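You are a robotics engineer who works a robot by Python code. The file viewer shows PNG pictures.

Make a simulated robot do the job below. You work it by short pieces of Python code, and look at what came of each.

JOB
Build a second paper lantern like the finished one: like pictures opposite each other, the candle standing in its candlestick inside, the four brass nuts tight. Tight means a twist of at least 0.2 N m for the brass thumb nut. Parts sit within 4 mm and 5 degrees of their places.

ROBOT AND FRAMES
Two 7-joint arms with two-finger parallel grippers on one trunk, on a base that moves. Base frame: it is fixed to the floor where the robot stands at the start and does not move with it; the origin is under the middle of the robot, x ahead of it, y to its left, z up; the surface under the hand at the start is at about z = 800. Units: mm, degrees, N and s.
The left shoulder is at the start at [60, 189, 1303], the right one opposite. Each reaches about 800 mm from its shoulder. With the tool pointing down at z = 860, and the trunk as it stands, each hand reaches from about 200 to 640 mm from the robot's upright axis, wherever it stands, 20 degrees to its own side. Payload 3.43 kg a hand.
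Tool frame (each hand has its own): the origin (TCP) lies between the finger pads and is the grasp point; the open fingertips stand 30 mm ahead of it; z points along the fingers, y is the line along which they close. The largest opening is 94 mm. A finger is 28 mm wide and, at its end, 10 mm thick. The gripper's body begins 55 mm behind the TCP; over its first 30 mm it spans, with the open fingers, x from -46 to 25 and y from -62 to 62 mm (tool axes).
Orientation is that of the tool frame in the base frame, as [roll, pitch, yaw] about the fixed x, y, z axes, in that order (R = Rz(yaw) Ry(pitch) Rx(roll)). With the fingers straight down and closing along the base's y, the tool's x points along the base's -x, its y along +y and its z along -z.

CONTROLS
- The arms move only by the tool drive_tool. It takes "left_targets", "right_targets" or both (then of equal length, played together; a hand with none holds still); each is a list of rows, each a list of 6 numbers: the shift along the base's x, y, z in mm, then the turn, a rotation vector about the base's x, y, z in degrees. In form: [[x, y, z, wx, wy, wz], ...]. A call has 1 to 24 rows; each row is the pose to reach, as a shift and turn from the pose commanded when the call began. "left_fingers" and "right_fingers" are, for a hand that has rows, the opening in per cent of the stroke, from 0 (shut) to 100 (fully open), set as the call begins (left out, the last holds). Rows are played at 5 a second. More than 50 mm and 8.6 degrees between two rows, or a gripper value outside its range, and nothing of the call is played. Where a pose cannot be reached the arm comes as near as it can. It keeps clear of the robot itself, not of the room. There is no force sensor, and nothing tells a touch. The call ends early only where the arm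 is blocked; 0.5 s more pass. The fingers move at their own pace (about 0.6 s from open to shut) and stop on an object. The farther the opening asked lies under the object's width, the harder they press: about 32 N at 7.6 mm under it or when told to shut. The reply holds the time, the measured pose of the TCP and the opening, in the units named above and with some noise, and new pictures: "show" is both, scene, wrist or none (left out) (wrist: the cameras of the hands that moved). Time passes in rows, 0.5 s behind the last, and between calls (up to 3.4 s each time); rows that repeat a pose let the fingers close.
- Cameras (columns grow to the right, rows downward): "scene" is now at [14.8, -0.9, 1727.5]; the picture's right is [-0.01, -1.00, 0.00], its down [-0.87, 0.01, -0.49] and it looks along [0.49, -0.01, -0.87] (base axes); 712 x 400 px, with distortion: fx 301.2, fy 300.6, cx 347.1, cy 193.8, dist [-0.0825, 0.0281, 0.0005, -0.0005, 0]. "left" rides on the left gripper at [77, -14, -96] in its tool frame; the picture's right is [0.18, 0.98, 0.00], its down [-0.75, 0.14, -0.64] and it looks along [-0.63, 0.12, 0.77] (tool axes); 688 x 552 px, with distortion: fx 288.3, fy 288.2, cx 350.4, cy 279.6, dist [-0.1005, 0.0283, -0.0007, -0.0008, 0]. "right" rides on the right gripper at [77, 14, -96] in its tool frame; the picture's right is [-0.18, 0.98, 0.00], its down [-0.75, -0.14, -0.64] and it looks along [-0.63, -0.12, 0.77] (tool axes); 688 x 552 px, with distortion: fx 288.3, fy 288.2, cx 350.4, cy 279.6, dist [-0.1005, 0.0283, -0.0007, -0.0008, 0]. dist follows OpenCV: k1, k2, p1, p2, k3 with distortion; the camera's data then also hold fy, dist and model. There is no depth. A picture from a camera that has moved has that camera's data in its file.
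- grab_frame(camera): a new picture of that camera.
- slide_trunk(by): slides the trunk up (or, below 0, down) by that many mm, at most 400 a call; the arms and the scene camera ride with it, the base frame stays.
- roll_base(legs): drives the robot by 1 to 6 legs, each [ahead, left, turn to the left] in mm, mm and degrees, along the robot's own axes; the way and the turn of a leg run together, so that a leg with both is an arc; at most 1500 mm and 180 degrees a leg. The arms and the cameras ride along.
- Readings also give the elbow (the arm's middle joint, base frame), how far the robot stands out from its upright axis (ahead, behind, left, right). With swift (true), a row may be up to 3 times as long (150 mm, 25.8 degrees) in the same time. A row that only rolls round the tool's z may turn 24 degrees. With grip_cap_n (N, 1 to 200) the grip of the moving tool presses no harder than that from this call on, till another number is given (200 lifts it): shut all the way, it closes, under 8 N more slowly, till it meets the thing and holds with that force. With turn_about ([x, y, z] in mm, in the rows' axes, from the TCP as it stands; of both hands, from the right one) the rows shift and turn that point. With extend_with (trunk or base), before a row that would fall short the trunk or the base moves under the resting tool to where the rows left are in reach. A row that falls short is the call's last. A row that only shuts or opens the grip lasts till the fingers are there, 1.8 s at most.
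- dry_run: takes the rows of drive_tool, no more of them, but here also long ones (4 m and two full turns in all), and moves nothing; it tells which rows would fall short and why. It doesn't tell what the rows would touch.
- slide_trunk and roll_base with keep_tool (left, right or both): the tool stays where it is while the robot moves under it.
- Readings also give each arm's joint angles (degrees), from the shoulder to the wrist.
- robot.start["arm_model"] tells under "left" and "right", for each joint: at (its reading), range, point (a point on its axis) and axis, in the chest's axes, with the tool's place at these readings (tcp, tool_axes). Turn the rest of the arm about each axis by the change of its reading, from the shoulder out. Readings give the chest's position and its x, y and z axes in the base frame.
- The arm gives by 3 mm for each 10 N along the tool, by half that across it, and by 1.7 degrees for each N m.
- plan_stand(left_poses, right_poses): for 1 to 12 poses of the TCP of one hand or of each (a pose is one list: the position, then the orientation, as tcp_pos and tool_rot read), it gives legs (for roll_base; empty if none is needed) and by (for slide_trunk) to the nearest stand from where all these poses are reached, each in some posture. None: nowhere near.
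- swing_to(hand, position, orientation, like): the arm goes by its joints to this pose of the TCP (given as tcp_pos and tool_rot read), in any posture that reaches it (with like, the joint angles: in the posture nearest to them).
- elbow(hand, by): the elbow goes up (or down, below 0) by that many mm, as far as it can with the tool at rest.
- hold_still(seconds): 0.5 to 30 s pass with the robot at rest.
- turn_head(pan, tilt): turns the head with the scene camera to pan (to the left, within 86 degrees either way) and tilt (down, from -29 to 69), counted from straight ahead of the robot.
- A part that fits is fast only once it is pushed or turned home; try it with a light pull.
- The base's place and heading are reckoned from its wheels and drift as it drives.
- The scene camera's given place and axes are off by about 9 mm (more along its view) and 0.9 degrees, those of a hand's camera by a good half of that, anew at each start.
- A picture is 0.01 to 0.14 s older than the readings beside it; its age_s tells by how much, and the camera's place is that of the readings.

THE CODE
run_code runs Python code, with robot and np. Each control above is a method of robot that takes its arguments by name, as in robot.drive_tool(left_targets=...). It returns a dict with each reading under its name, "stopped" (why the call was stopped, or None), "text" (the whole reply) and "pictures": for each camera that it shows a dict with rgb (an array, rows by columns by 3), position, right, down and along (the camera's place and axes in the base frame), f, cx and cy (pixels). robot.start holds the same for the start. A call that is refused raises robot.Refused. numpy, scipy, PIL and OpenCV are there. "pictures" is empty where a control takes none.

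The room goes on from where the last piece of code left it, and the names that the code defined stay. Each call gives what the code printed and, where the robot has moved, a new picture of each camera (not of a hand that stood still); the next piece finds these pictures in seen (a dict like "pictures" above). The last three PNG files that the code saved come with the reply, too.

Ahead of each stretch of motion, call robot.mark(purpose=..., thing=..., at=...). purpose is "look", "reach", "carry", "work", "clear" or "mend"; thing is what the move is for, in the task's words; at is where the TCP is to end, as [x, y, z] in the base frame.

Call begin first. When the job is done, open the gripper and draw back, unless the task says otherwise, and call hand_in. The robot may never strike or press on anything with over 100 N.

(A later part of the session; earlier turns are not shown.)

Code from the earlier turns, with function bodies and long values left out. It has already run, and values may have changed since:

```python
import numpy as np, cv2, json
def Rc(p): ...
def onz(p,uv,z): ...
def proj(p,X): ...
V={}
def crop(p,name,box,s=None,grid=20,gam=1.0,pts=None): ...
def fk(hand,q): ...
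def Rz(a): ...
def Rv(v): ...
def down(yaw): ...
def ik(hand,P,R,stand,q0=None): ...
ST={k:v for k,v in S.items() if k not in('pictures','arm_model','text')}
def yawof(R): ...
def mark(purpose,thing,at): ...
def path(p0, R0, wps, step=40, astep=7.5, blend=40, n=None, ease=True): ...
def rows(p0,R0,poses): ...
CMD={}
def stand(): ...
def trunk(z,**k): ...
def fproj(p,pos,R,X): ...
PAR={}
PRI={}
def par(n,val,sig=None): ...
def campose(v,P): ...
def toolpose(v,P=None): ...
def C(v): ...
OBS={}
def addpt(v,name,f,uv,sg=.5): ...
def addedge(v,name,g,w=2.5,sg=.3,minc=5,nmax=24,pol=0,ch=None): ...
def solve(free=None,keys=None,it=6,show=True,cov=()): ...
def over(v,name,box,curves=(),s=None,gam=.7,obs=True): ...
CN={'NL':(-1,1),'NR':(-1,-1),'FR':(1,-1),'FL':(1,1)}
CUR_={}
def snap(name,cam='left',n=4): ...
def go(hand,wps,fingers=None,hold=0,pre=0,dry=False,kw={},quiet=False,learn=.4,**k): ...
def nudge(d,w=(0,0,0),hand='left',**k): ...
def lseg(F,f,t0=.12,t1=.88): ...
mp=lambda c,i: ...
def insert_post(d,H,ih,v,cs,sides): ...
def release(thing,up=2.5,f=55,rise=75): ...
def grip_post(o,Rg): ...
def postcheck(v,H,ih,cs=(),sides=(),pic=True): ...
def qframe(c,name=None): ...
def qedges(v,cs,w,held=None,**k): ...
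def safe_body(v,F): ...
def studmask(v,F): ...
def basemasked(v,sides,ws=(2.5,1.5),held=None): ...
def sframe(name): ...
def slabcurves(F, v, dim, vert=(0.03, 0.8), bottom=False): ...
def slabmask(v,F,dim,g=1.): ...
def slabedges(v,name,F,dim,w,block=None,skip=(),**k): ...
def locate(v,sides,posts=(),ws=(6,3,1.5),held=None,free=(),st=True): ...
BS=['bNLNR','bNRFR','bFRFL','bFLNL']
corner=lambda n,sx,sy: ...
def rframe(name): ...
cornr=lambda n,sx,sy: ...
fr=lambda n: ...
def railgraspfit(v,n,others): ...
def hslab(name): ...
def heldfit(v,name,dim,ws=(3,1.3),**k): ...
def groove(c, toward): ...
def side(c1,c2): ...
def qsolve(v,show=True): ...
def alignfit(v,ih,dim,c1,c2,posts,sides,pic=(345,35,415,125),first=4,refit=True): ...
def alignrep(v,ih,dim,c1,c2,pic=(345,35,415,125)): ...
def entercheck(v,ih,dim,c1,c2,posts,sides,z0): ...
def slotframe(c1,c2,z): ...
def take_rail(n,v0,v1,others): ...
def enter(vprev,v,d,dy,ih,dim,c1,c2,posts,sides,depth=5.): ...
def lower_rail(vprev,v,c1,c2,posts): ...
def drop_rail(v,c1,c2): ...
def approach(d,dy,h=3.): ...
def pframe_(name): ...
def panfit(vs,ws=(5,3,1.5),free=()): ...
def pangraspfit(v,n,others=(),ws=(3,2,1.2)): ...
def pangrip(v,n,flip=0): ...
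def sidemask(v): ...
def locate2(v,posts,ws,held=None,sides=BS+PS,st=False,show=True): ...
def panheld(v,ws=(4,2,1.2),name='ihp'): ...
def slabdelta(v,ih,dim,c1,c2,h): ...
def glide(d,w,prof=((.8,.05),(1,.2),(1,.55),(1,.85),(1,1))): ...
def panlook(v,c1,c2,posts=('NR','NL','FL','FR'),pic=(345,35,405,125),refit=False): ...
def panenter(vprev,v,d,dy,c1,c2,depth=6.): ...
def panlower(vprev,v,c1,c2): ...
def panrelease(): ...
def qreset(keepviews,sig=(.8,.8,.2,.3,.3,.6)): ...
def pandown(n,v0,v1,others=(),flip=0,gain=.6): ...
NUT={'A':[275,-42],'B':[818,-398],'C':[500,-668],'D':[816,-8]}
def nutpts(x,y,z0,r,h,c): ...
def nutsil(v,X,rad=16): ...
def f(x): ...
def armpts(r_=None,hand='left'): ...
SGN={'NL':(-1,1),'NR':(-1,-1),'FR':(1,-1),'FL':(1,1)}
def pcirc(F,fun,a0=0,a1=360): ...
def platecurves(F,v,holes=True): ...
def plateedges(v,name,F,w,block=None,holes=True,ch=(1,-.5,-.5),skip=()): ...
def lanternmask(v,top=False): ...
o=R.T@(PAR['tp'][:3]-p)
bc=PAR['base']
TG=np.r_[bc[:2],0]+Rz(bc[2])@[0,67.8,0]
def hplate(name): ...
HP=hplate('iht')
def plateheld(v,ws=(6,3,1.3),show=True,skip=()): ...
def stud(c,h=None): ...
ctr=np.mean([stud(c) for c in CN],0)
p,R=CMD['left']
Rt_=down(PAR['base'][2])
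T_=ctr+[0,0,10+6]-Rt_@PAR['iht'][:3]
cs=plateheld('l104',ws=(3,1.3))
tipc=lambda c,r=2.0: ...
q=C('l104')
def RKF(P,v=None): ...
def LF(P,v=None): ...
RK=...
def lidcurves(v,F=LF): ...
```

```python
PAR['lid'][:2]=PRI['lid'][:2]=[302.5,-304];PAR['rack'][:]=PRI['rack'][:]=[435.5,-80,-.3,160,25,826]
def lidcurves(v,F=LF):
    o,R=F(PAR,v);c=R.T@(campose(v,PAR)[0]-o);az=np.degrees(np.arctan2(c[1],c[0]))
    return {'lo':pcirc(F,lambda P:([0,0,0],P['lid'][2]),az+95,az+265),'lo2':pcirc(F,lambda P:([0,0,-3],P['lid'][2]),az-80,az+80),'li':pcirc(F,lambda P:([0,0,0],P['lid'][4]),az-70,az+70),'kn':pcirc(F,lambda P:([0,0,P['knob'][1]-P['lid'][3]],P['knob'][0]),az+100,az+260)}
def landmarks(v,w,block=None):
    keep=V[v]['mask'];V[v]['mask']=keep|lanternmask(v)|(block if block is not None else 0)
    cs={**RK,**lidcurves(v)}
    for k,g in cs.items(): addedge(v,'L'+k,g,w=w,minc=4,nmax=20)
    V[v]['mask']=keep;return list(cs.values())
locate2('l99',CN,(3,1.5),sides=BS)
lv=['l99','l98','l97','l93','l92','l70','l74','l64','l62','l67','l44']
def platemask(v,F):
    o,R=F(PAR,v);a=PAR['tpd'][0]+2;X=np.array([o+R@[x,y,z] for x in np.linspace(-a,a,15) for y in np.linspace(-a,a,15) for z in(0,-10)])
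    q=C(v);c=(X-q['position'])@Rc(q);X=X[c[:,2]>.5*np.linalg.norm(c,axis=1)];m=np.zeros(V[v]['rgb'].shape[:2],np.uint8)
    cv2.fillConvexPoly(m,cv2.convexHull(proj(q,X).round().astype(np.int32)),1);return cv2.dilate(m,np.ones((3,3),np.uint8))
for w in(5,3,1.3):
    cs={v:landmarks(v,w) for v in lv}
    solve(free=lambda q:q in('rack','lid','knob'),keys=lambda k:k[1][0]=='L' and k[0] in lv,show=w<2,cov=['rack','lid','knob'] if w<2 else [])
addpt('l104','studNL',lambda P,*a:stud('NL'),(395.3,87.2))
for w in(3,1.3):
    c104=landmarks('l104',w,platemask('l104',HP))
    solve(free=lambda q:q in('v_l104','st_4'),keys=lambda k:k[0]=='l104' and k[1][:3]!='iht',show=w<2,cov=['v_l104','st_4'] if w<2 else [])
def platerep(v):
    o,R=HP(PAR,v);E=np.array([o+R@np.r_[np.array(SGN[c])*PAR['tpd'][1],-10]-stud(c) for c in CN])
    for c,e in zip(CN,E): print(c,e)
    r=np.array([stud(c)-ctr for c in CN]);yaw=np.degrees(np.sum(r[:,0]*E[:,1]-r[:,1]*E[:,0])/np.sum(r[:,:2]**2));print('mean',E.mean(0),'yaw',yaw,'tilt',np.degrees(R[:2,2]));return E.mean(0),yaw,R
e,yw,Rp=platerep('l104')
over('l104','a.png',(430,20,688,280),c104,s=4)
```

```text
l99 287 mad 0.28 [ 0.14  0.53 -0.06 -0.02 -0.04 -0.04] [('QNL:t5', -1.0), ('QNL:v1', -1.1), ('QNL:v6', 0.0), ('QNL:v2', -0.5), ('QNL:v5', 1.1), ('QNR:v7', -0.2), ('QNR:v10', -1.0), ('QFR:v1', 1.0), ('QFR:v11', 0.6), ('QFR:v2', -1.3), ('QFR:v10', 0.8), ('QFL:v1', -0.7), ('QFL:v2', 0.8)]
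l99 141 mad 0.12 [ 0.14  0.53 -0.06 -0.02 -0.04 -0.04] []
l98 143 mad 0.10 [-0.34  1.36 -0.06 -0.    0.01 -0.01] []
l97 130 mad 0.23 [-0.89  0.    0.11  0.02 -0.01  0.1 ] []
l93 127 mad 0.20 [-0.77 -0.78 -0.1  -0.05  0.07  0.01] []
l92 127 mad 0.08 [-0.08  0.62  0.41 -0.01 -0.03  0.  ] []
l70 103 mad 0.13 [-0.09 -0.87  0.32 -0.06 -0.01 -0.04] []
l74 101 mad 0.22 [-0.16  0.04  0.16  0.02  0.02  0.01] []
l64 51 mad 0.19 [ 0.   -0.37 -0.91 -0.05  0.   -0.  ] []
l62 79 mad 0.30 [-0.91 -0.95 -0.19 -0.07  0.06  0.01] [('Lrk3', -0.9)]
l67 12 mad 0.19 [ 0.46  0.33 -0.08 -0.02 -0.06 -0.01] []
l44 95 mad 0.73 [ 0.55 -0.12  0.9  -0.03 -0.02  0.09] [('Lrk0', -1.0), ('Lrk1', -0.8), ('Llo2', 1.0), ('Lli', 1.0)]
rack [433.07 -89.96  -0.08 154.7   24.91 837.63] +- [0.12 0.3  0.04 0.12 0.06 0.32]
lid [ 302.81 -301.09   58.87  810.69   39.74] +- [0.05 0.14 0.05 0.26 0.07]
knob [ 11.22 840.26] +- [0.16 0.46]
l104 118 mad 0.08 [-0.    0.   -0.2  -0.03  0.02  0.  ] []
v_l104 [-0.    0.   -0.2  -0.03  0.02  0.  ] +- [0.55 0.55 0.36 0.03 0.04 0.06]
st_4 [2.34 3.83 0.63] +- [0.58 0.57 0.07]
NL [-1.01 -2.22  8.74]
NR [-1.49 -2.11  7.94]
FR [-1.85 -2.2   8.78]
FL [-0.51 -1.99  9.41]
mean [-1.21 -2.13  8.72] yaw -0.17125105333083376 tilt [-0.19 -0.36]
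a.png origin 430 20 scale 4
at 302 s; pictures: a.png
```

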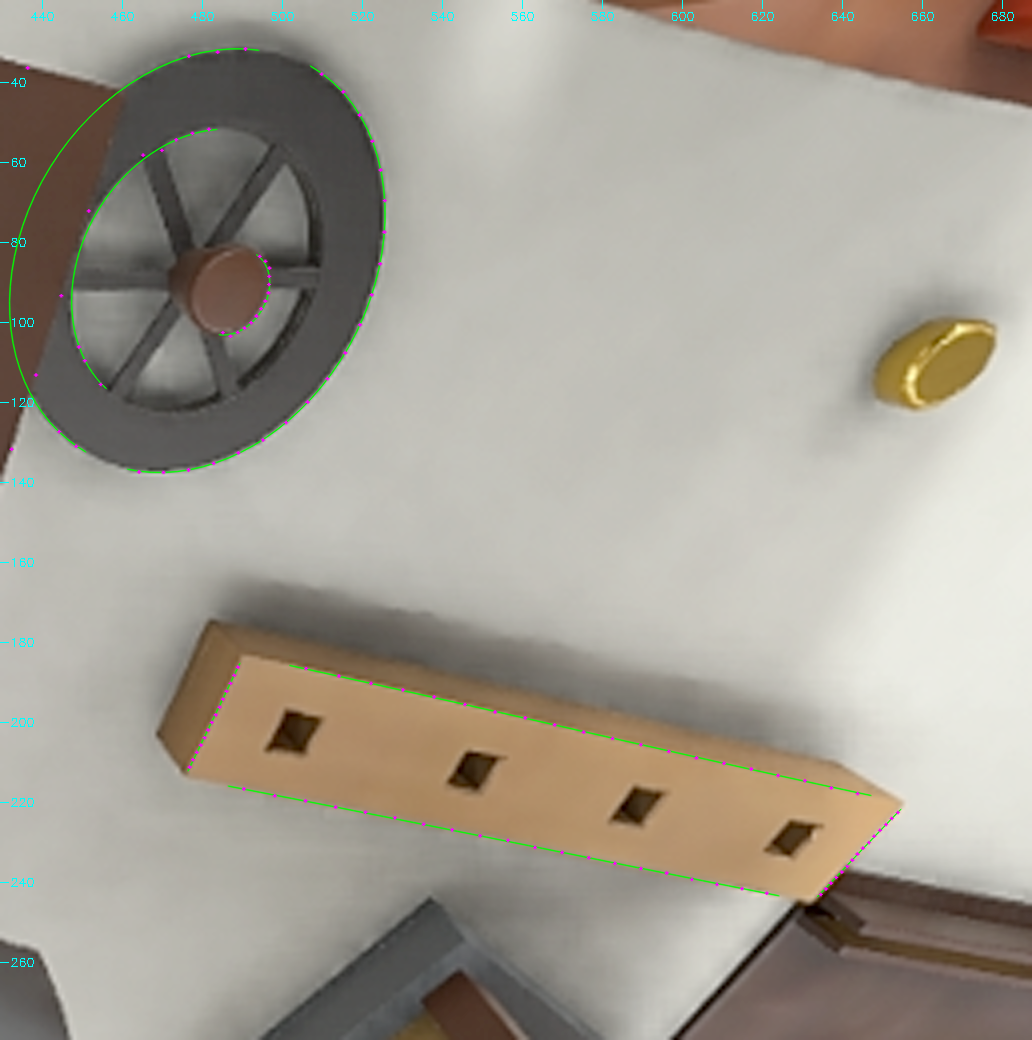

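```python
def platelook(v,pt=True):
    snap(v);cs=plateheld(v,ws=(3,1.3),show=False)
    for w in(4,2,1.3):
        c_=landmarks(v,w,platemask(v,HP))
        solve(free=lambda q:q=='v_'+v,keys=lambda k:k[0]==v and k[1][:3]!='iht',show=w<2)
    print(PAR['iht']);out=platerep(v)
    over(v,'a.png',(370,60,425,115),[tipc('NL')],s=14,obs=False);return out
glide(np.array([-.7*e[0],-.7*e[1],-e[2]+1.5]),np.array([-.15,.1,-yw*.7]),((.8,.3),(1,.7),(1,1)))
e,yw,Rp=platelook('l105')
```

```text
l105 120 mad 0.09 [ 0.14  0.5   0.18 -0.02  0.01  0.01] []
[ -0.   -67.88  20.89  -0.18  -0.11  -0.02]
NL [ 1.08 -1.3   1.11]
NR [ 1.77 -1.19  1.1 ]
FR [ 1.41 -0.11  1.87]
FL [1.58 0.1  1.7 ]
mean [ 1.46 -0.63  1.44] yaw 0.30661976912507954 tilt [-0.16 -0.04]
a.png origin 370 60 scale 14
at 303 s; pictures: scene, left, a.png
```

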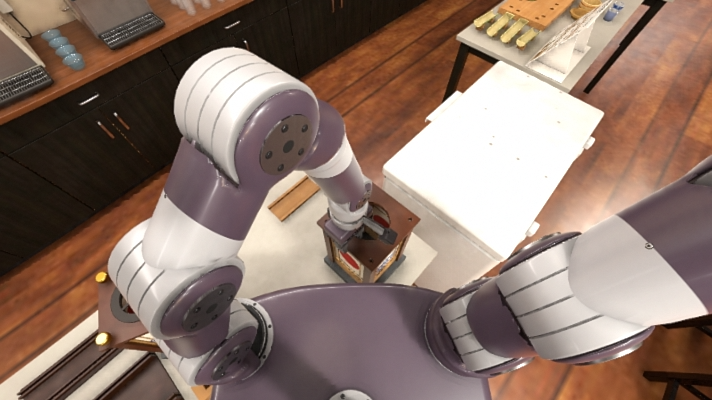

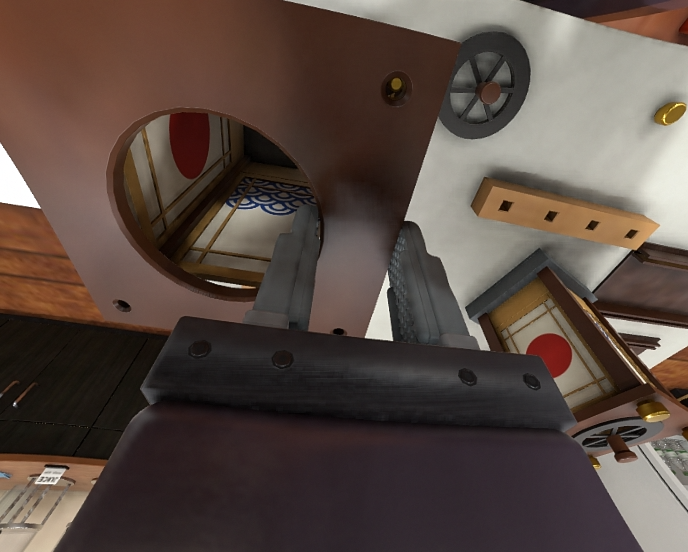

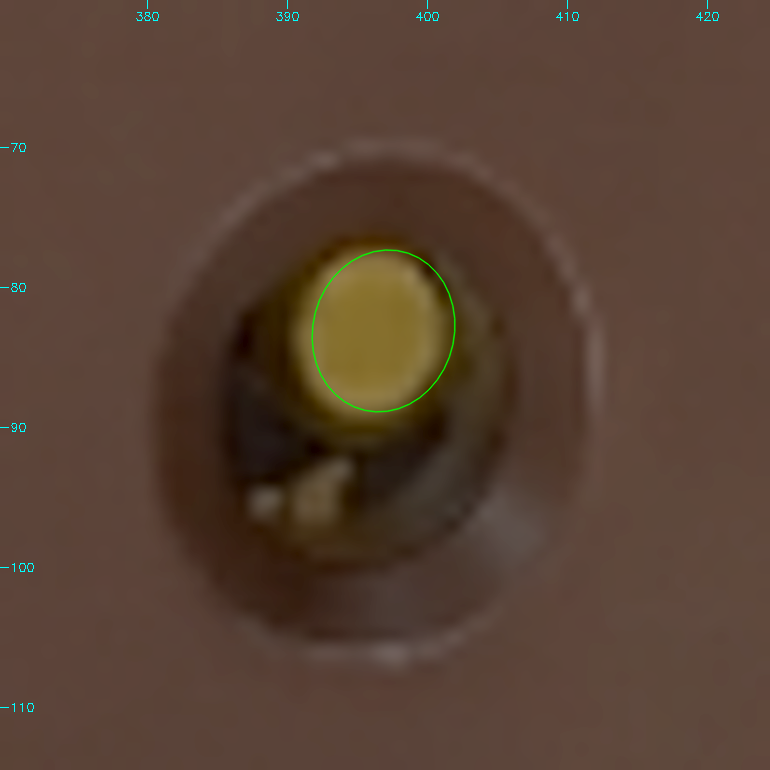

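```python
z0=toolpose('l105')[0][2]
glide(np.array([-.55*e[0],-.5*e[1],-9.]),np.array([0,0,-.1]),((1,.05),(1,.3),(1,.6),(1,1)))
e,yw,Rp=platelook('l106');print('short',toolpose('l106')[0][2]-z0+9,ST['left_width'])
```

```text
l106 120 mad 0.09 [ 0.9  -0.21  0.44  0.03 -0.04 -0.04] []
[  0.01 -67.88  20.94  -0.11  -0.01  -0.02]
NL [ 0.61  0.03 -7.75]
NR [ 1.26  0.14 -7.27]
FR [ 0.9   1.18 -6.51]
FL [ 1.12  1.39 -7.16]
mean [ 0.97  0.69 -7.17] yaw 0.2887497675866807 tilt [-0.16  0.16]
a.png origin 370 60 scale 14
short 0.28108652754758623 39.0
at 304 s; pictures: scene, left, a.png
```

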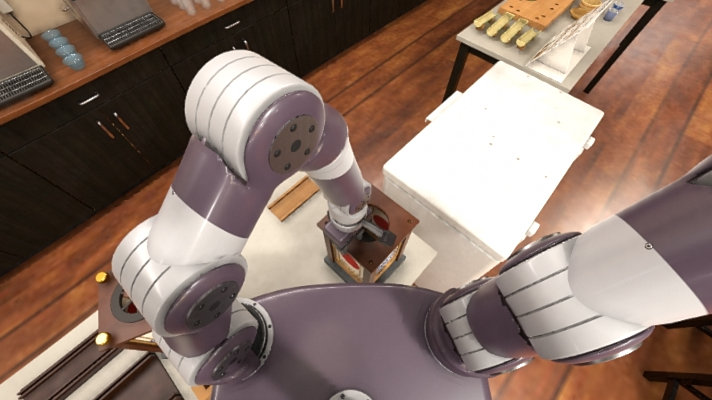

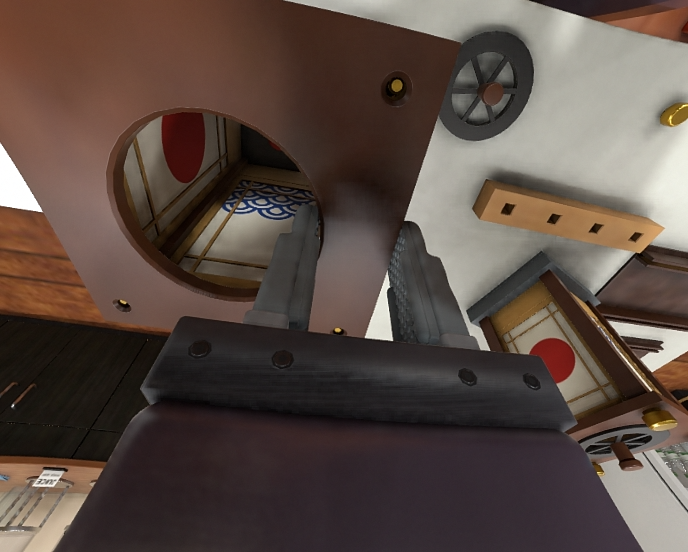

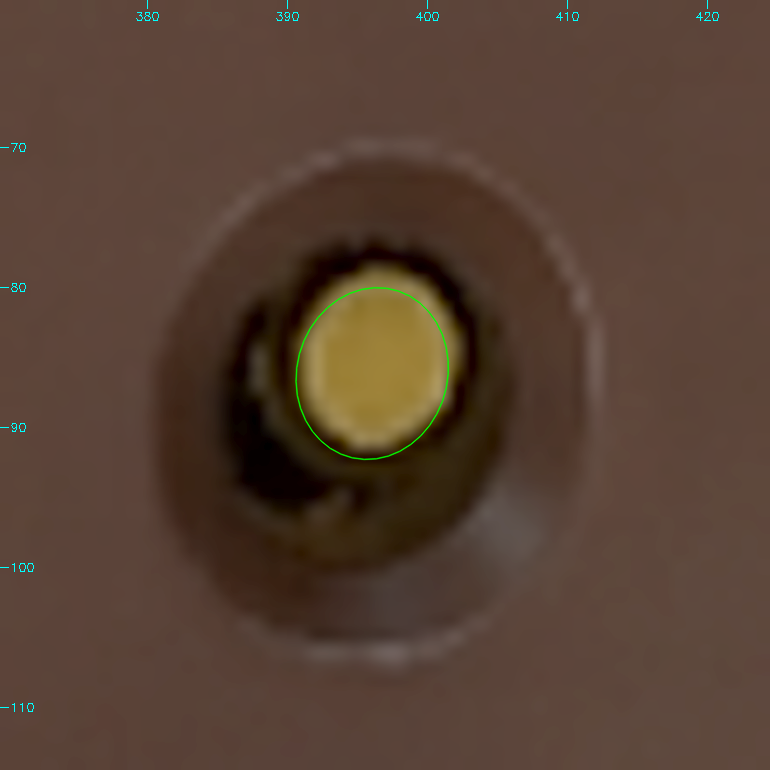

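```python
z0=toolpose('l106')[0][2];dz=-(21.9+e[2])-1.0
glide(np.array([-.5,-.3,dz]),np.array([0,0,-.1]),((1,.25),(1,.55),(1,.8),(1,.93),(1,1)))
e,yw,Rp=platelook('l107');print('short',toolpose('l107')[0][2]-z0-dz,ST['left_width'],HP(PAR,'l107')[0])
```

```text
l107 129 mad 0.07 [ 0.05  0.11  0.61  0.04 -0.    0.01] []
[  0.02 -67.88  21.16  -0.22   0.05  -0.01]
NL [ -0.41  -0.43 -19.75]
NR [  0.32  -0.32 -19.7 ]
FR [ -0.04   0.8  -19.57]
FL [  0.1   1.  -19.8]
mean [ -0.01   0.26 -19.71] yaw 0.31958919635449395 tilt [ 0.1  -0.02]
a.png origin 370 60 scale 14
short 3.4955323463145405 39.0 [ 370.   -518.86 1079.26]
at 306 s; pictures: scene, left, a.png
```

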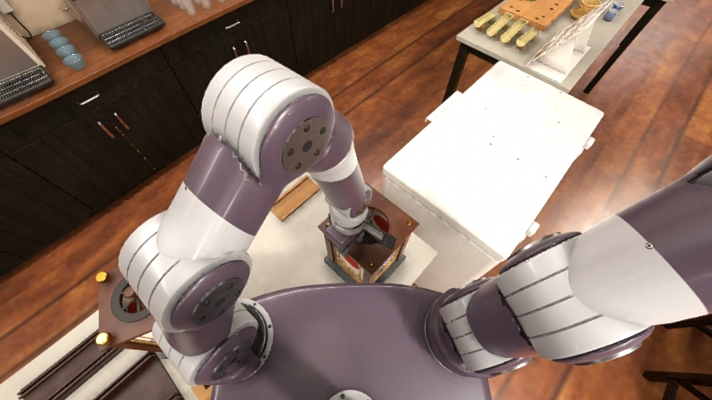

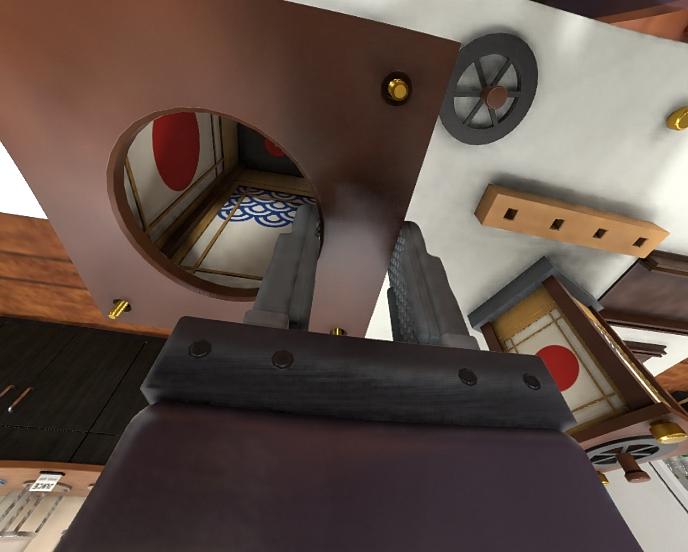

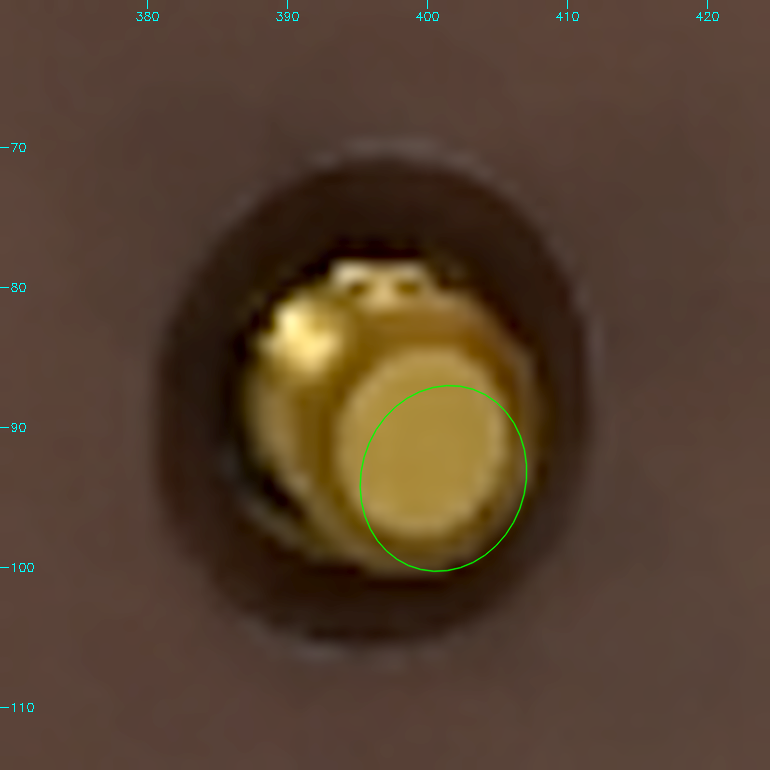

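```python
o,Rp=HP(PAR,'l107');par('top',[*o,0,0,yawof(toolpose('l107')[1])],[1,1,.5,.1,.1,.5]);print(PAR['top'])
p,R=CMD['left'];mark('clear','top plate',p+[0,0,60])
go('left',[(p+[0,0,3.5],R)],fingers=62,n=1,learn=0,quiet=True)
snap('l108')
mo=PAR['mod'];g=np.linspace(-88,88,23)
LP=np.array([[x,y,z] for x in g for y in g for z in(1079.5,)]+[[x,y,z] for x in g for y in(-83,83) for z in np.arange(840,1070,10)]+[[y,x,z] for x in g for y in(-83,83) for z in np.arange(840,1070,10)]+[[70*a+12.5*np.cos(t),70*b+12.5*np.sin(t),1096] for a in(-1,1) for b in(-1,1) for t in np.arange(12)*.52]+[[11*np.cos(t),11*np.sin(t),1110] for t in np.arange(6)])@Rz(mo[2]).T+[mo[0],mo[1],0]
def clearance(J):
    out=[]
    for a,b,r in((1,2,60),(2,3,55),(3,4,52),(4,5,35),(5,6,42)):
        d=J[b]-J[a];t=np.clip((LP-J[a])@d/(d@d),0,1);out.append(np.linalg.norm(LP-J[a]-t[:,None]*d,axis=1).min()-r)
    return np.round(out)
def Jof(q,S_):
    p_,R_,J=fk('left',q);return np.r_[J,[p_]]@Rz(S_[2]).T+[S_[0],S_[1],S_[3]]
S_=(*stand(),ST['chest position'][2]);print(S_)
for z in(1150,1100,1050,1000,950,900,860,834):
    e_,q_=ik('left',(816.6,-8.4,z),down(157.6),S_);print(z,e_,q_,clearance(Jof(q_,S_)))
p,R=CMD['left']
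wp=[(np.r_[p[:2],1150],R),((560,-300,1160),down(60)),((760,-110,1150),down(140)),((816.6,-12,1110),down(157.6)),((816.6,-8.4,834),down(157.6))]
ps=path(p,R,wp,step=48,astep=8.2,blend=40);print(robot.dry_run(left_targets=rows(p,R,ps[::-1][::2][::-1]))['text'],len(ps))
```

```text
[ 370.   -518.86 1079.26    0.      0.      0.21]
(np.float64(179.87231312795012), np.float64(-256.4918048302226), np.float64(-45.128471972991576), 1318.6)
1150 0.0 [ 64.  41.  14.  73.  -0.  51. 139.] [234. 299. 316. 245. 173.]
1100 0.0 [ 64.  46.  16.  72.  -0.  45. 139.] [234. 288. 281. 196. 127.]
1050 0.0 [ 64.  52.  18.  70.  -0.  40. 139.] [234. 273. 240. 144.  80.]
1000 0.0 [ 64.  59.  18.  66.  -0.  37. 139.] [230. 239. 204. 106.  54.]
950 0.0 [ 64.  67.  18.  61.  -0.  34. 139.] [221. 197. 162.  69.  34.]
900 0.0 [ 64.  80.   9.  59.  -0.  32. 139.] [194. 152. 115.  44.  35.]
860 0.0 [ 64.  88.   8.  52.  -0.  32. 139.] [172. 111.  74.  23.  33.]
834 0.0 [ 64.  95.   5.  46.  -0.  34. 139.] [153.  82.  48.  12.  35.]
every row is in reach 28
at 307 s; pictures: scene, left
```

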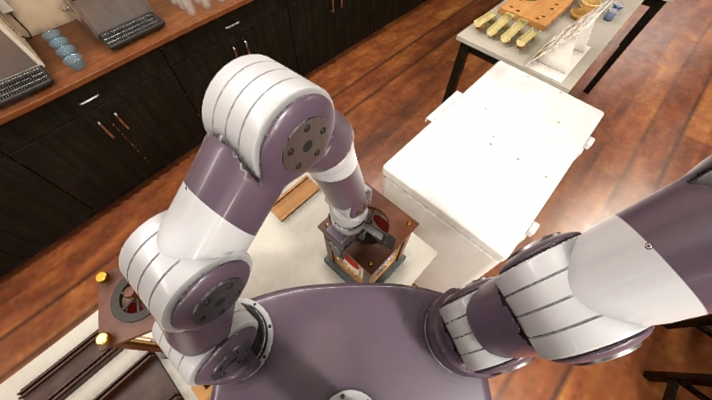

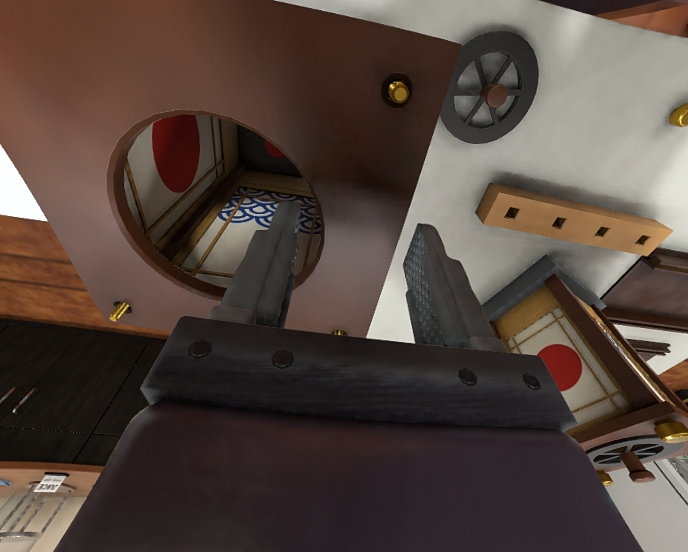

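```python
nd=NUT['D'];mark('reach','brass nut',[nd[0],nd[1],834])
wp=[(np.r_[p[:2],1150],R),((560,-320,1160),down(60)),((775,-130,1150),down(140)),((nd[0],nd[1]-4,1100),down(157.6)),((nd[0],nd[1],935),down(157.6))]
go('left',wp,fingers=50,step=48,astep=8.2,blend=40)
print(clearance(armpts()))
trunk(1275);print(clearance(armpts()))
snap('l109');crop(V['l109'],'a.png',(300,100,440,240),7,gam=.8,pts=proj(C('l109'),nutpts(*nd,801.8,12.4,17,2)[::4]))
S_=(*stand(),ST['chest position'][2]);q0=np.array(ST['left_joint angles'])
for z in(860,834):
    e_,q_=ik('left',(816.6,-8.4,z),down(157.6),S_,q0);print(z,e_,q_,clearance(Jof(q_,S_)))
```

```text
left t=313.2 pos [818.57  -8.17 937.8 ] yaw 157.65 zaxis [-0.07  0.04] w 47.2 q [63.4, 71.0, 12.8, 64.1, -0.1, 32.2, 139.5] chest z 1318.5
   off cmd [1.92 0.2  2.8 ] [0.04 0.07 0.05]
[212. 189. 152.  63.  35.]
left t=314.3 pos [818.4   -8.55 894.52] yaw 157.64 zaxis [-0.06  0.12] w 47.2 q [63.3, 71.9, 12.0, 64.2, -0.1, 31.9, 139.5] chest z 1278.6
[173. 147. 110.  42.  35.]
a.png origin 300 100 scale 7
860 0.0 [ 64.  79.  11.  58.  -0.  32. 139.] [158. 112.  75.  24.  34.]
834 0.0 [ 64.  84.   9.  54.  -0.  32. 139.] [144.  91.  55.  18.  38.]
at 314 s; pictures: scene, right, left, a.png
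```

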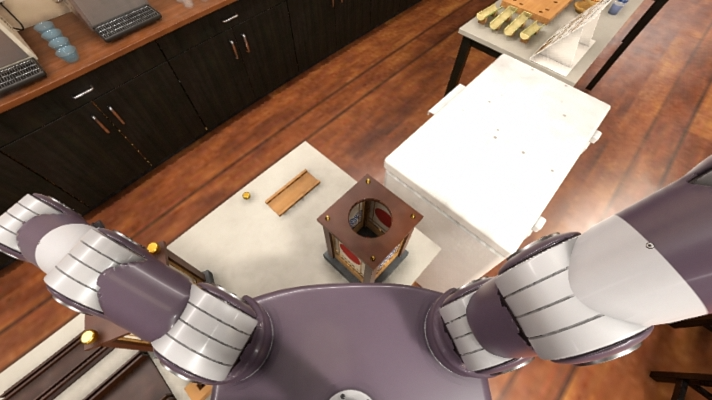

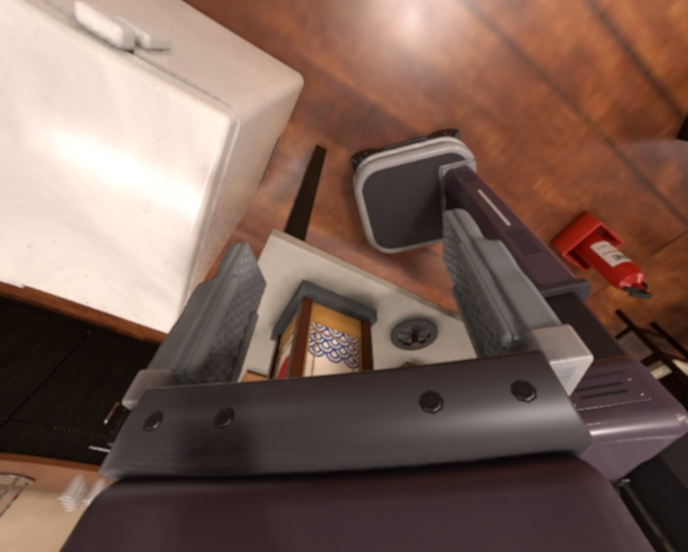

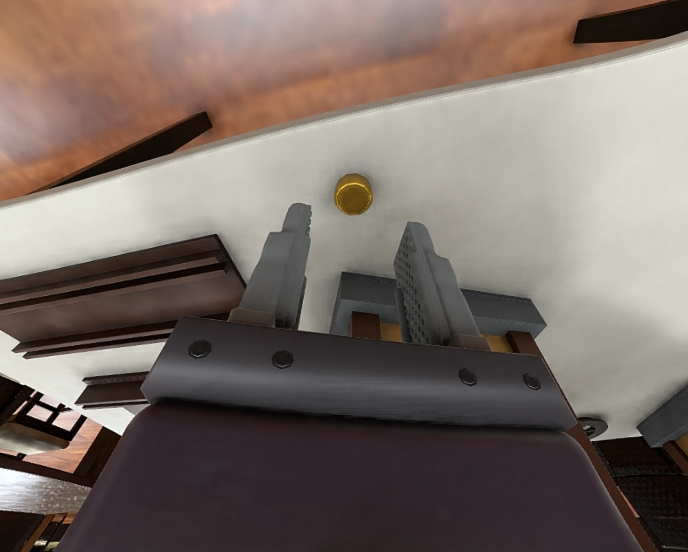

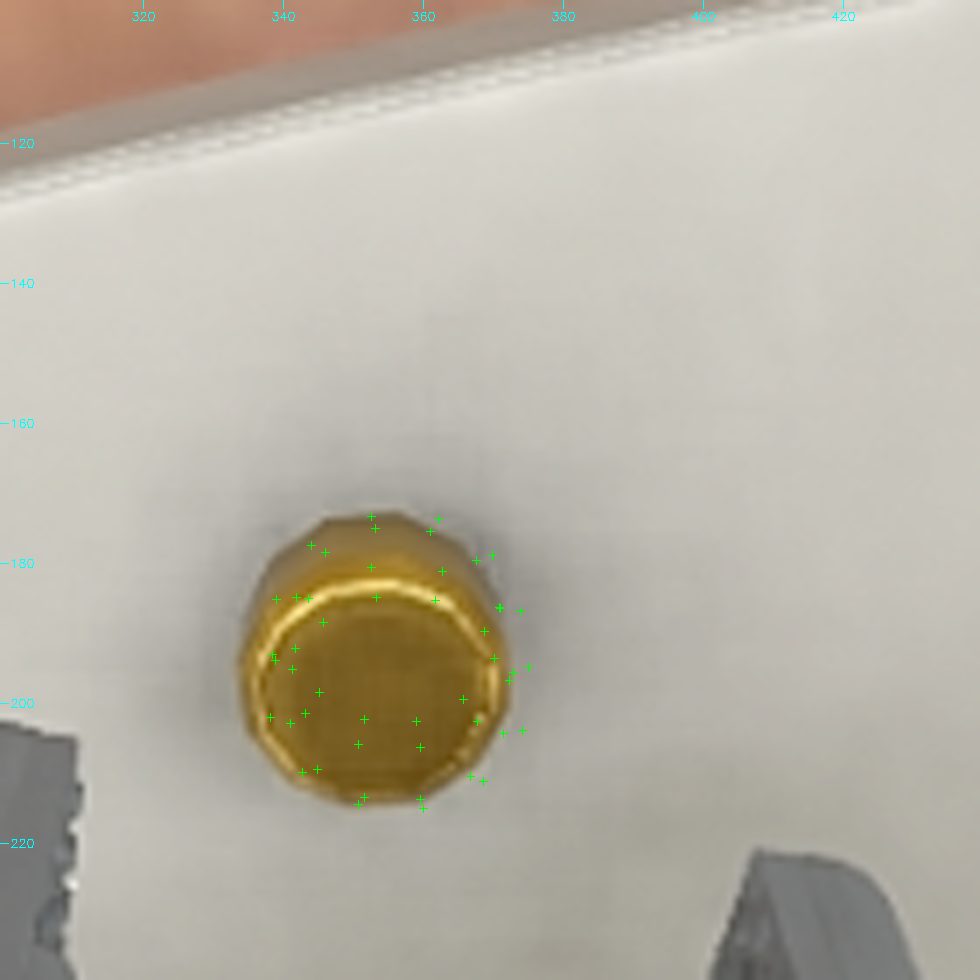

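```python
snap('l109b',n=12)
crop(V['l109b'],'a.png',(328,166,380,220),18,gam=.8,grid=10)
q=C('l109b')
for z in(800,801.8):
    P_=np.array([onz(q,uv,z) for uv in((338.3,181),(345.6,173.7),(356.7,172.6),(366.5,178.3))]);print(P_.round(1),np.linalg.norm(np.diff(P_,axis=0),axis=1))
```

```text
a.png origin 328 166 scale 18
[[824.3   2.7 800. ]
 [828.3  -3.4 800. ]
 [827.5 -11.  800. ]
 [822.2 -16.8 800. ]] [7.28 7.6  7.89]
[[825.    2.4 801.8]
 [829.   -3.6 801.8]
 [828.2 -11.1 801.8]
 [822.9 -16.9 801.8]] [7.21 7.53 7.81]
at 314 s; pictures: a.png
```

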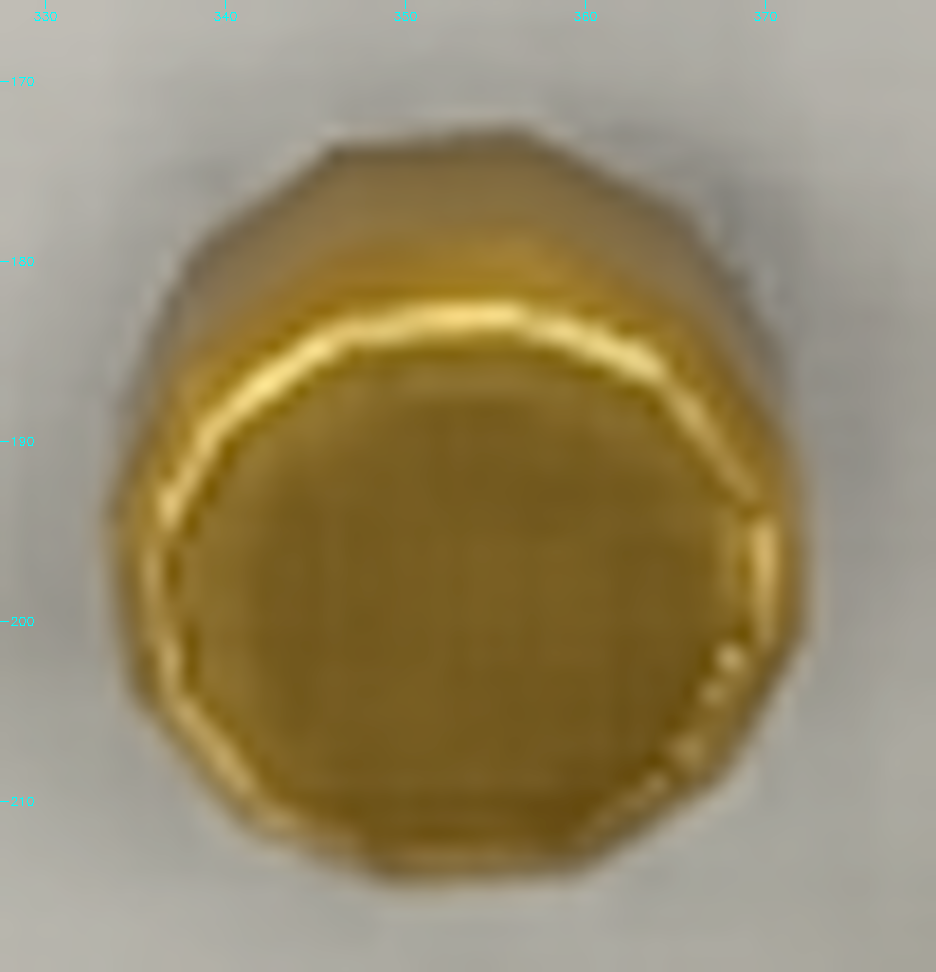

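```python
from scipy.spatial import ConvexHull
par('nd',[13.,16.,1.5],[1,2,.7])   # circumradius, height, chamfer
def nvert(P,i):
    R_,h,c=P['nd'];k,j=divmod(i,12);a=np.radians(30*j+15);r=(R_,R_,R_-c)[k];return np.array([r*np.cos(a),r*np.sin(a),(0,h-c,h)[k]])
def nframe(name):
    def F(P,v=None): a=P[name];return a[:3],Rz(a[3])
    return F
def hnut(name):   # held nut: bottom centre in tool axes, turn about tool z, tilts
    def F(P,v):
        p,R=toolpose(v,P);a=P[name];return p+R@a[:3],R@Rv([a[4],a[5],0])@np.diag([-1.,1,-1])@Rz(a[3])
    return F
def nutcurves(F,v):
    o,R=F(PAR,v);X=np.array([o+R@nvert(PAR,i) for i in range(36)]);pos,Rc_=campose(v,PAR);uv=fproj(V[v],pos,Rc_,X);H=ConvexHull(uv).vertices;out={}
    for a,b in zip(H,np.roll(H,-1)):
        if np.linalg.norm(uv[a]-uv[b])>3.5: out['%d_%d'%(a,b)]=lseg(F,lambda P,a=a,b=b:(nvert(P,a),nvert(P,b)),.08,.92)
    return out
def nutedges(v,name,F,w,block=None,ch=None):
    for key in[q for q in OBS if q[0]==v and q[1].startswith(name+':')]: del OBS[key]
    keep=V[v]['mask']
    if block is not None: V[v]['mask']=keep|block
    cs=nutcurves(F,v)
    for k,g in cs.items(): addedge(v,name+':'+k,g,w=w,minc=3,nmax=6,ch=ch)
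    V[v]['mask']=keep;return list(cs.values())
par('nD',[815.8,-7.,801,-5.],[3,3,1.5,15])
for w in(4,2,1.2,1.2):
    cs=nutedges('l109b','nD',nframe('nD'),w)
    solve(free=lambda q:q in('nD','nd'),keys=lambda k:k[0]=='l109b',show=False,cov=['nD','nd'] if w<2 else [])
over('l109b','a.png',(328,166,380,220),cs,s=16);print(toolpose('l109b')[0])
```

```text
nD [815.52  -5.83 801.01  -6.02] +- [0.63 0.13 1.46 1.1 ]
nd [13.35 12.85  1.89] +- [0.13 0.75 0.66]
nD [815.49  -5.84 801.01  -5.88] +- [0.63 0.13 1.46 1.07]
nd [13.37 12.75  1.9 ] +- [0.12 0.75 0.66]
a.png origin 328 166 scale 16
[817.87  -6.99 894.41]
at 314 s; pictures: a.png
```

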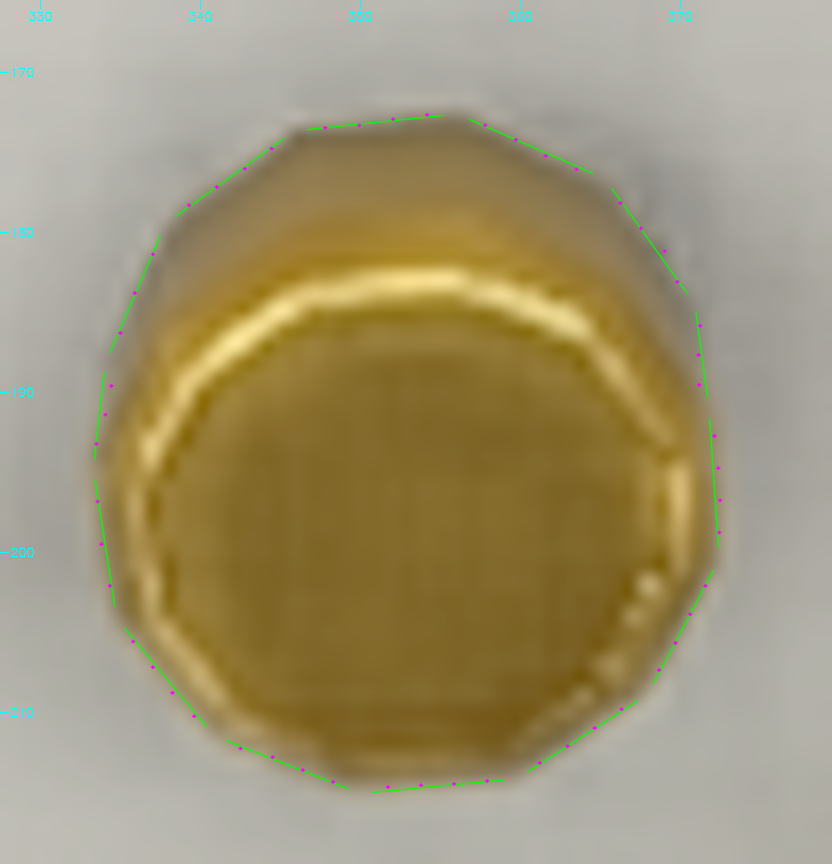

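```python
a=PAR['nD'];p,R=toolpose('l109b');pc,Rc_=CMD['left'];Rn=down(a[3]+180)
go('left',[(pc+np.array([.8*(a[0]-p[0]),.8*(a[1]-p[1]),846-p[2]]),Rn@R.T@Rc_)],step=20,learn=0)
print(clearance(armpts()))
def nutlook(v,name,ws=(4,2,1.2),free=(),box=(325,165,400,255)):
    snap(v,n=6)
    for w in ws:
        cs=nutedges(v,name,nframe(name),w)
        solve(free=lambda q:q in(name,'v_'+v)+tuple(free),keys=lambda k:k[1].startswith(name+':'),show=False)
    p,R=toolpose(v);o=R.T@(PAR[name][:3]-p);print(name,PAR[name],'nd',PAR['nd'],'tool',p,'in tool',o,'flat off',(PAR[name][3]-yawof(R)+15)%30-15)
    over(v,'a.png',box,cs,s=10);return o,R
o,Rg=nutlook('l110','nD',free=('nd',))
```

```text
left t=315.7 pos [816.52  -7.44 845.58] yaw 174.11 zaxis [ 0.  -0.1] w 47.2 q [63.6, 80.7, 11.1, 57.0, 0.3, 31.2, 155.3] chest z 1278.6
   off cmd [ 0.03  0.19 -0.54] [-0.05 -0.01  0.03]
[152. 102.  64.  19.  34.]
nD [815.31  -5.81 800.61  -6.51] nd [13.35 12.76  1.9 ] tool [817.36  -5.14 846.46] in tool [-1.99  0.84 45.85] flat off -0.7095250579108665
a.png origin 325 165 scale 10
at 316 s; pictures: scene, left, a.png
```

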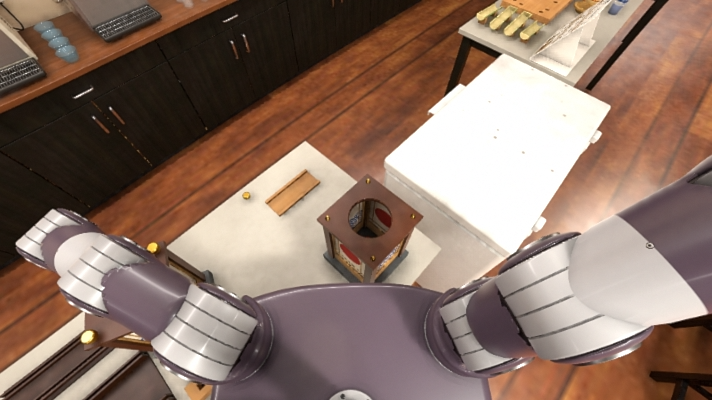

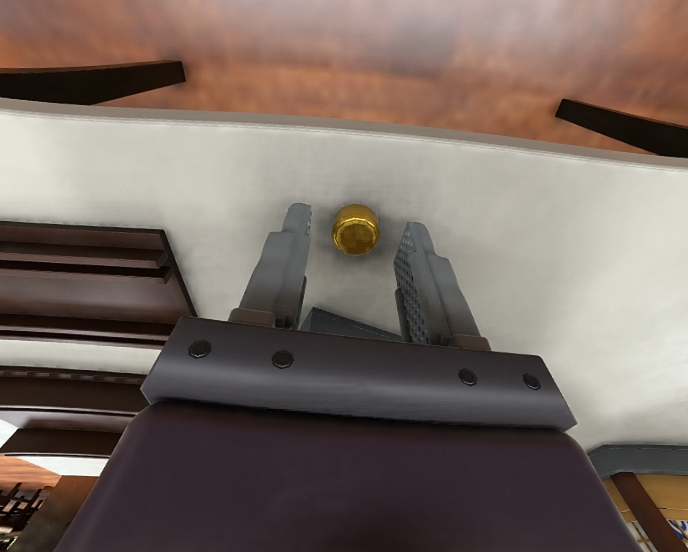

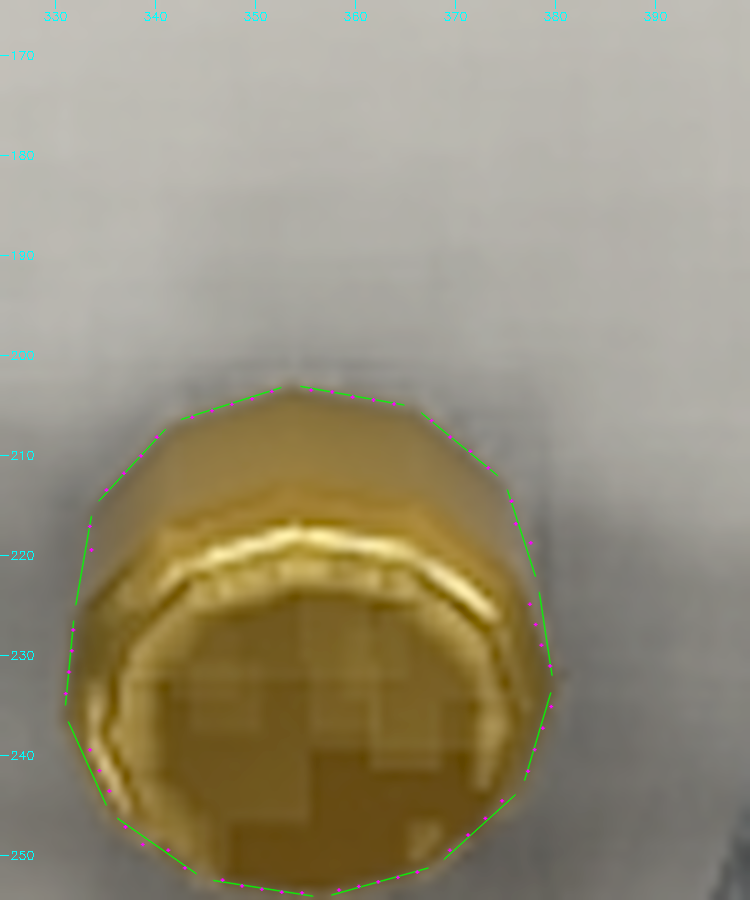

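```python
d=Rg@[o[0]*.7,o[1]*.7,o[2]-32.3];glide(d,np.zeros(3),((.7,.4),(1,.8),(1,1)));print(clearance(armpts()))
o,Rg=nutlook('l111','nD',free=('nd',),box=(325,195,400,280))
if abs(o[0])<.9 and abs(o[1])<2 and 30.5<o[2]<34:
    go('left',[],fingers=0,hold=1,kw=dict(grip_cap_n=20),learn=0,quiet=True);print('width',ST['left_width'])
    snap('l112',n=6);crop(V['l112'],'b.png',(315,195,400,280),10,gam=.8,grid=10)
```

```text
[146.  90.  52.  12.  31.]
nD [815.32  -5.82 800.62  -6.71] nd [13.33 12.77  1.9 ] tool [814.45  -5.74 831.92] in tool [ 0.77  0.03 31.3 ] flat off -0.8355019520106737
a.png origin 325 195 scale 10
width 24.8
b.png origin 315 195 scale 10
at 318 s; pictures: scene, left, a.png, b.png
```

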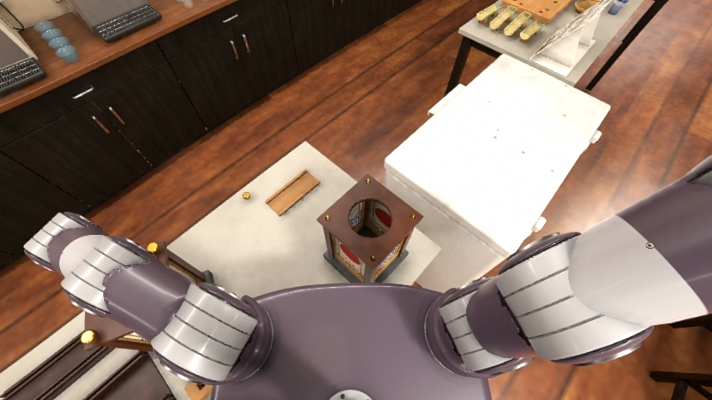

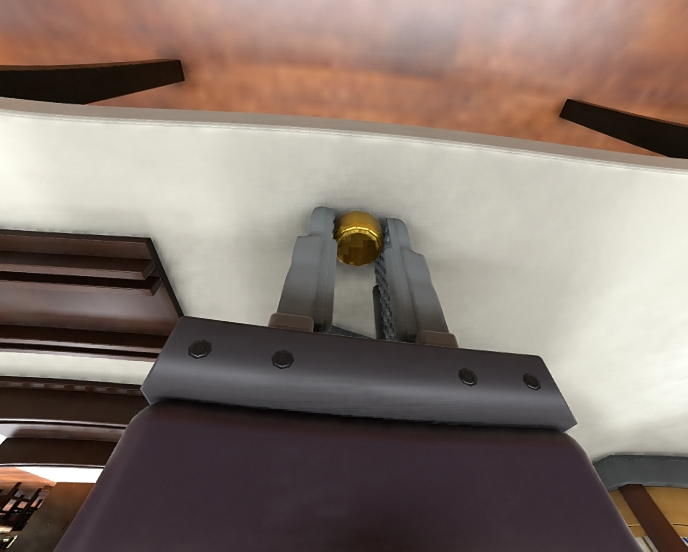

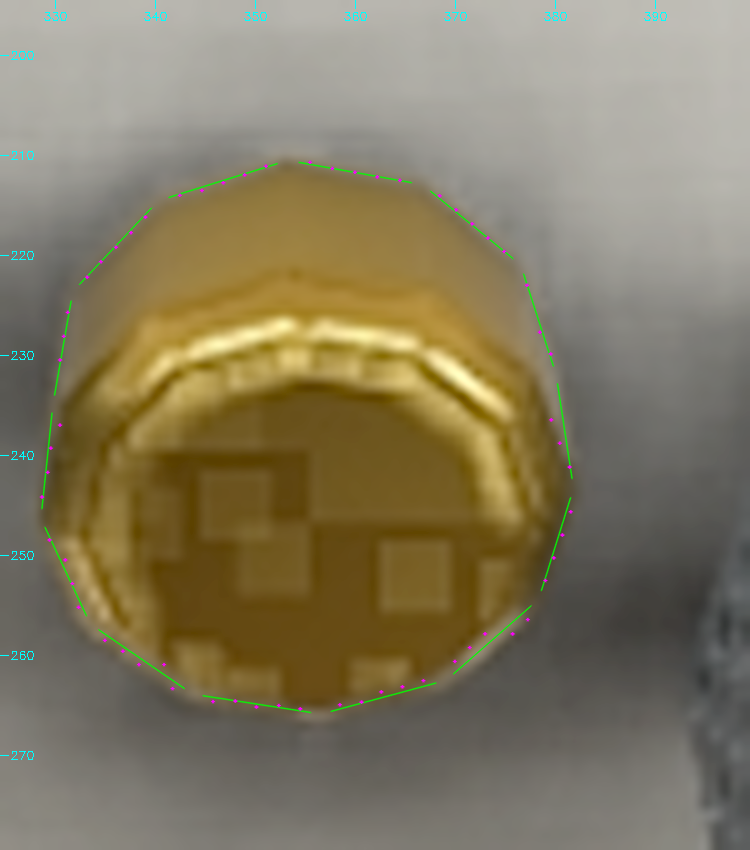

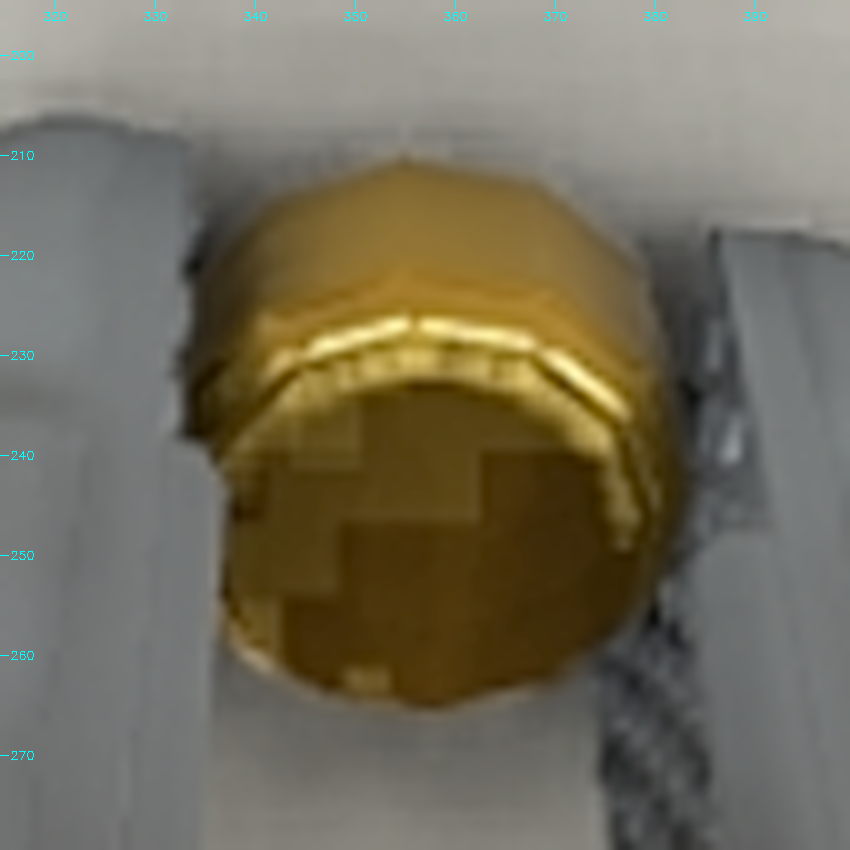

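```python
par('ihn',[o[0],0.6,o[2],0,0,0],[1,.8,.7,2,.7,.7])
def fingermask(v):
    im=V[v]['rgb'].astype(np.float32);ch=(im[...,0]-im[...,2])/(im[...,0]+im[...,2]+10)
    m=np.zeros(im.shape[:2],np.uint8);cv2.fillPoly(m,[np.array([(300,203),(335,206),(336,238),(340,242),(338,340),(270,340)]),np.array([(380,214),(410,216),(450,340),(372,340),(373,258),(378,250)])],1);return m
def nutheld(v,ws=(3,1.3),ch=None):
    for w in ws:
        cs=nutedges(v,'ihn',hnut('ihn'),w,block=fingermask(v),ch=ch)
        solve(free=lambda q:q=='ihn',keys=lambda k:k[0]==v and k[1].startswith('ihn:'),show=False)
    print('ihn',PAR['ihn']);return cs
cs=nutheld('l112');over('l112','b.png',(315,195,400,280),cs,s=9)
tg=stud('FL');p,R=CMD['left']
mark('carry','brass nut',[tg[0],tg[1],1115])
wp=[(p+[4,-2,110],R),((805,-190,1085),down(152)),((600,-375,1165),down(115)),((tg[0]+14,tg[1]+6,1162),down(92)),((tg[0],tg[1],1148),down(90))]
ps=path(p,R,wp,step=48,astep=8.2,blend=45);t=robot.dry_run(left_targets=rows(p,R,ps))['text'];print(t,len(ps))
if t.startswith('every row is in reach'):
    go('left',wp,step=48,astep=8.2,blend=45)
    snap('l113',n=6);TOP=sframe('top')
    over('l113','a.png',(150,0,688,340),list(platecurves(TOP,'l113').values())+[tipc('FL')],s=2,obs=False)
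```

```text
ihn [ 0.92  0.92 31.63 -0.19 -0.01 -0.05]
b.png origin 315 195 scale 9
every row is in reach 19
left t=322.8 pos [ 439.15 -449.93 1147.04] yaw 89.89 zaxis [ 0.04 -0.24] w 24.8 q [-28.8, 6.7, 21.1, 119.4, 0.2, 32.6, 163.6] chest z 1279.4
   off cmd [-0.52 -0.39 -0.96] [-0.24 -0.04 -0.11]
a.png origin 150 0 scale 2
at 323 s; pictures: scene, left, b.png, a.png
```

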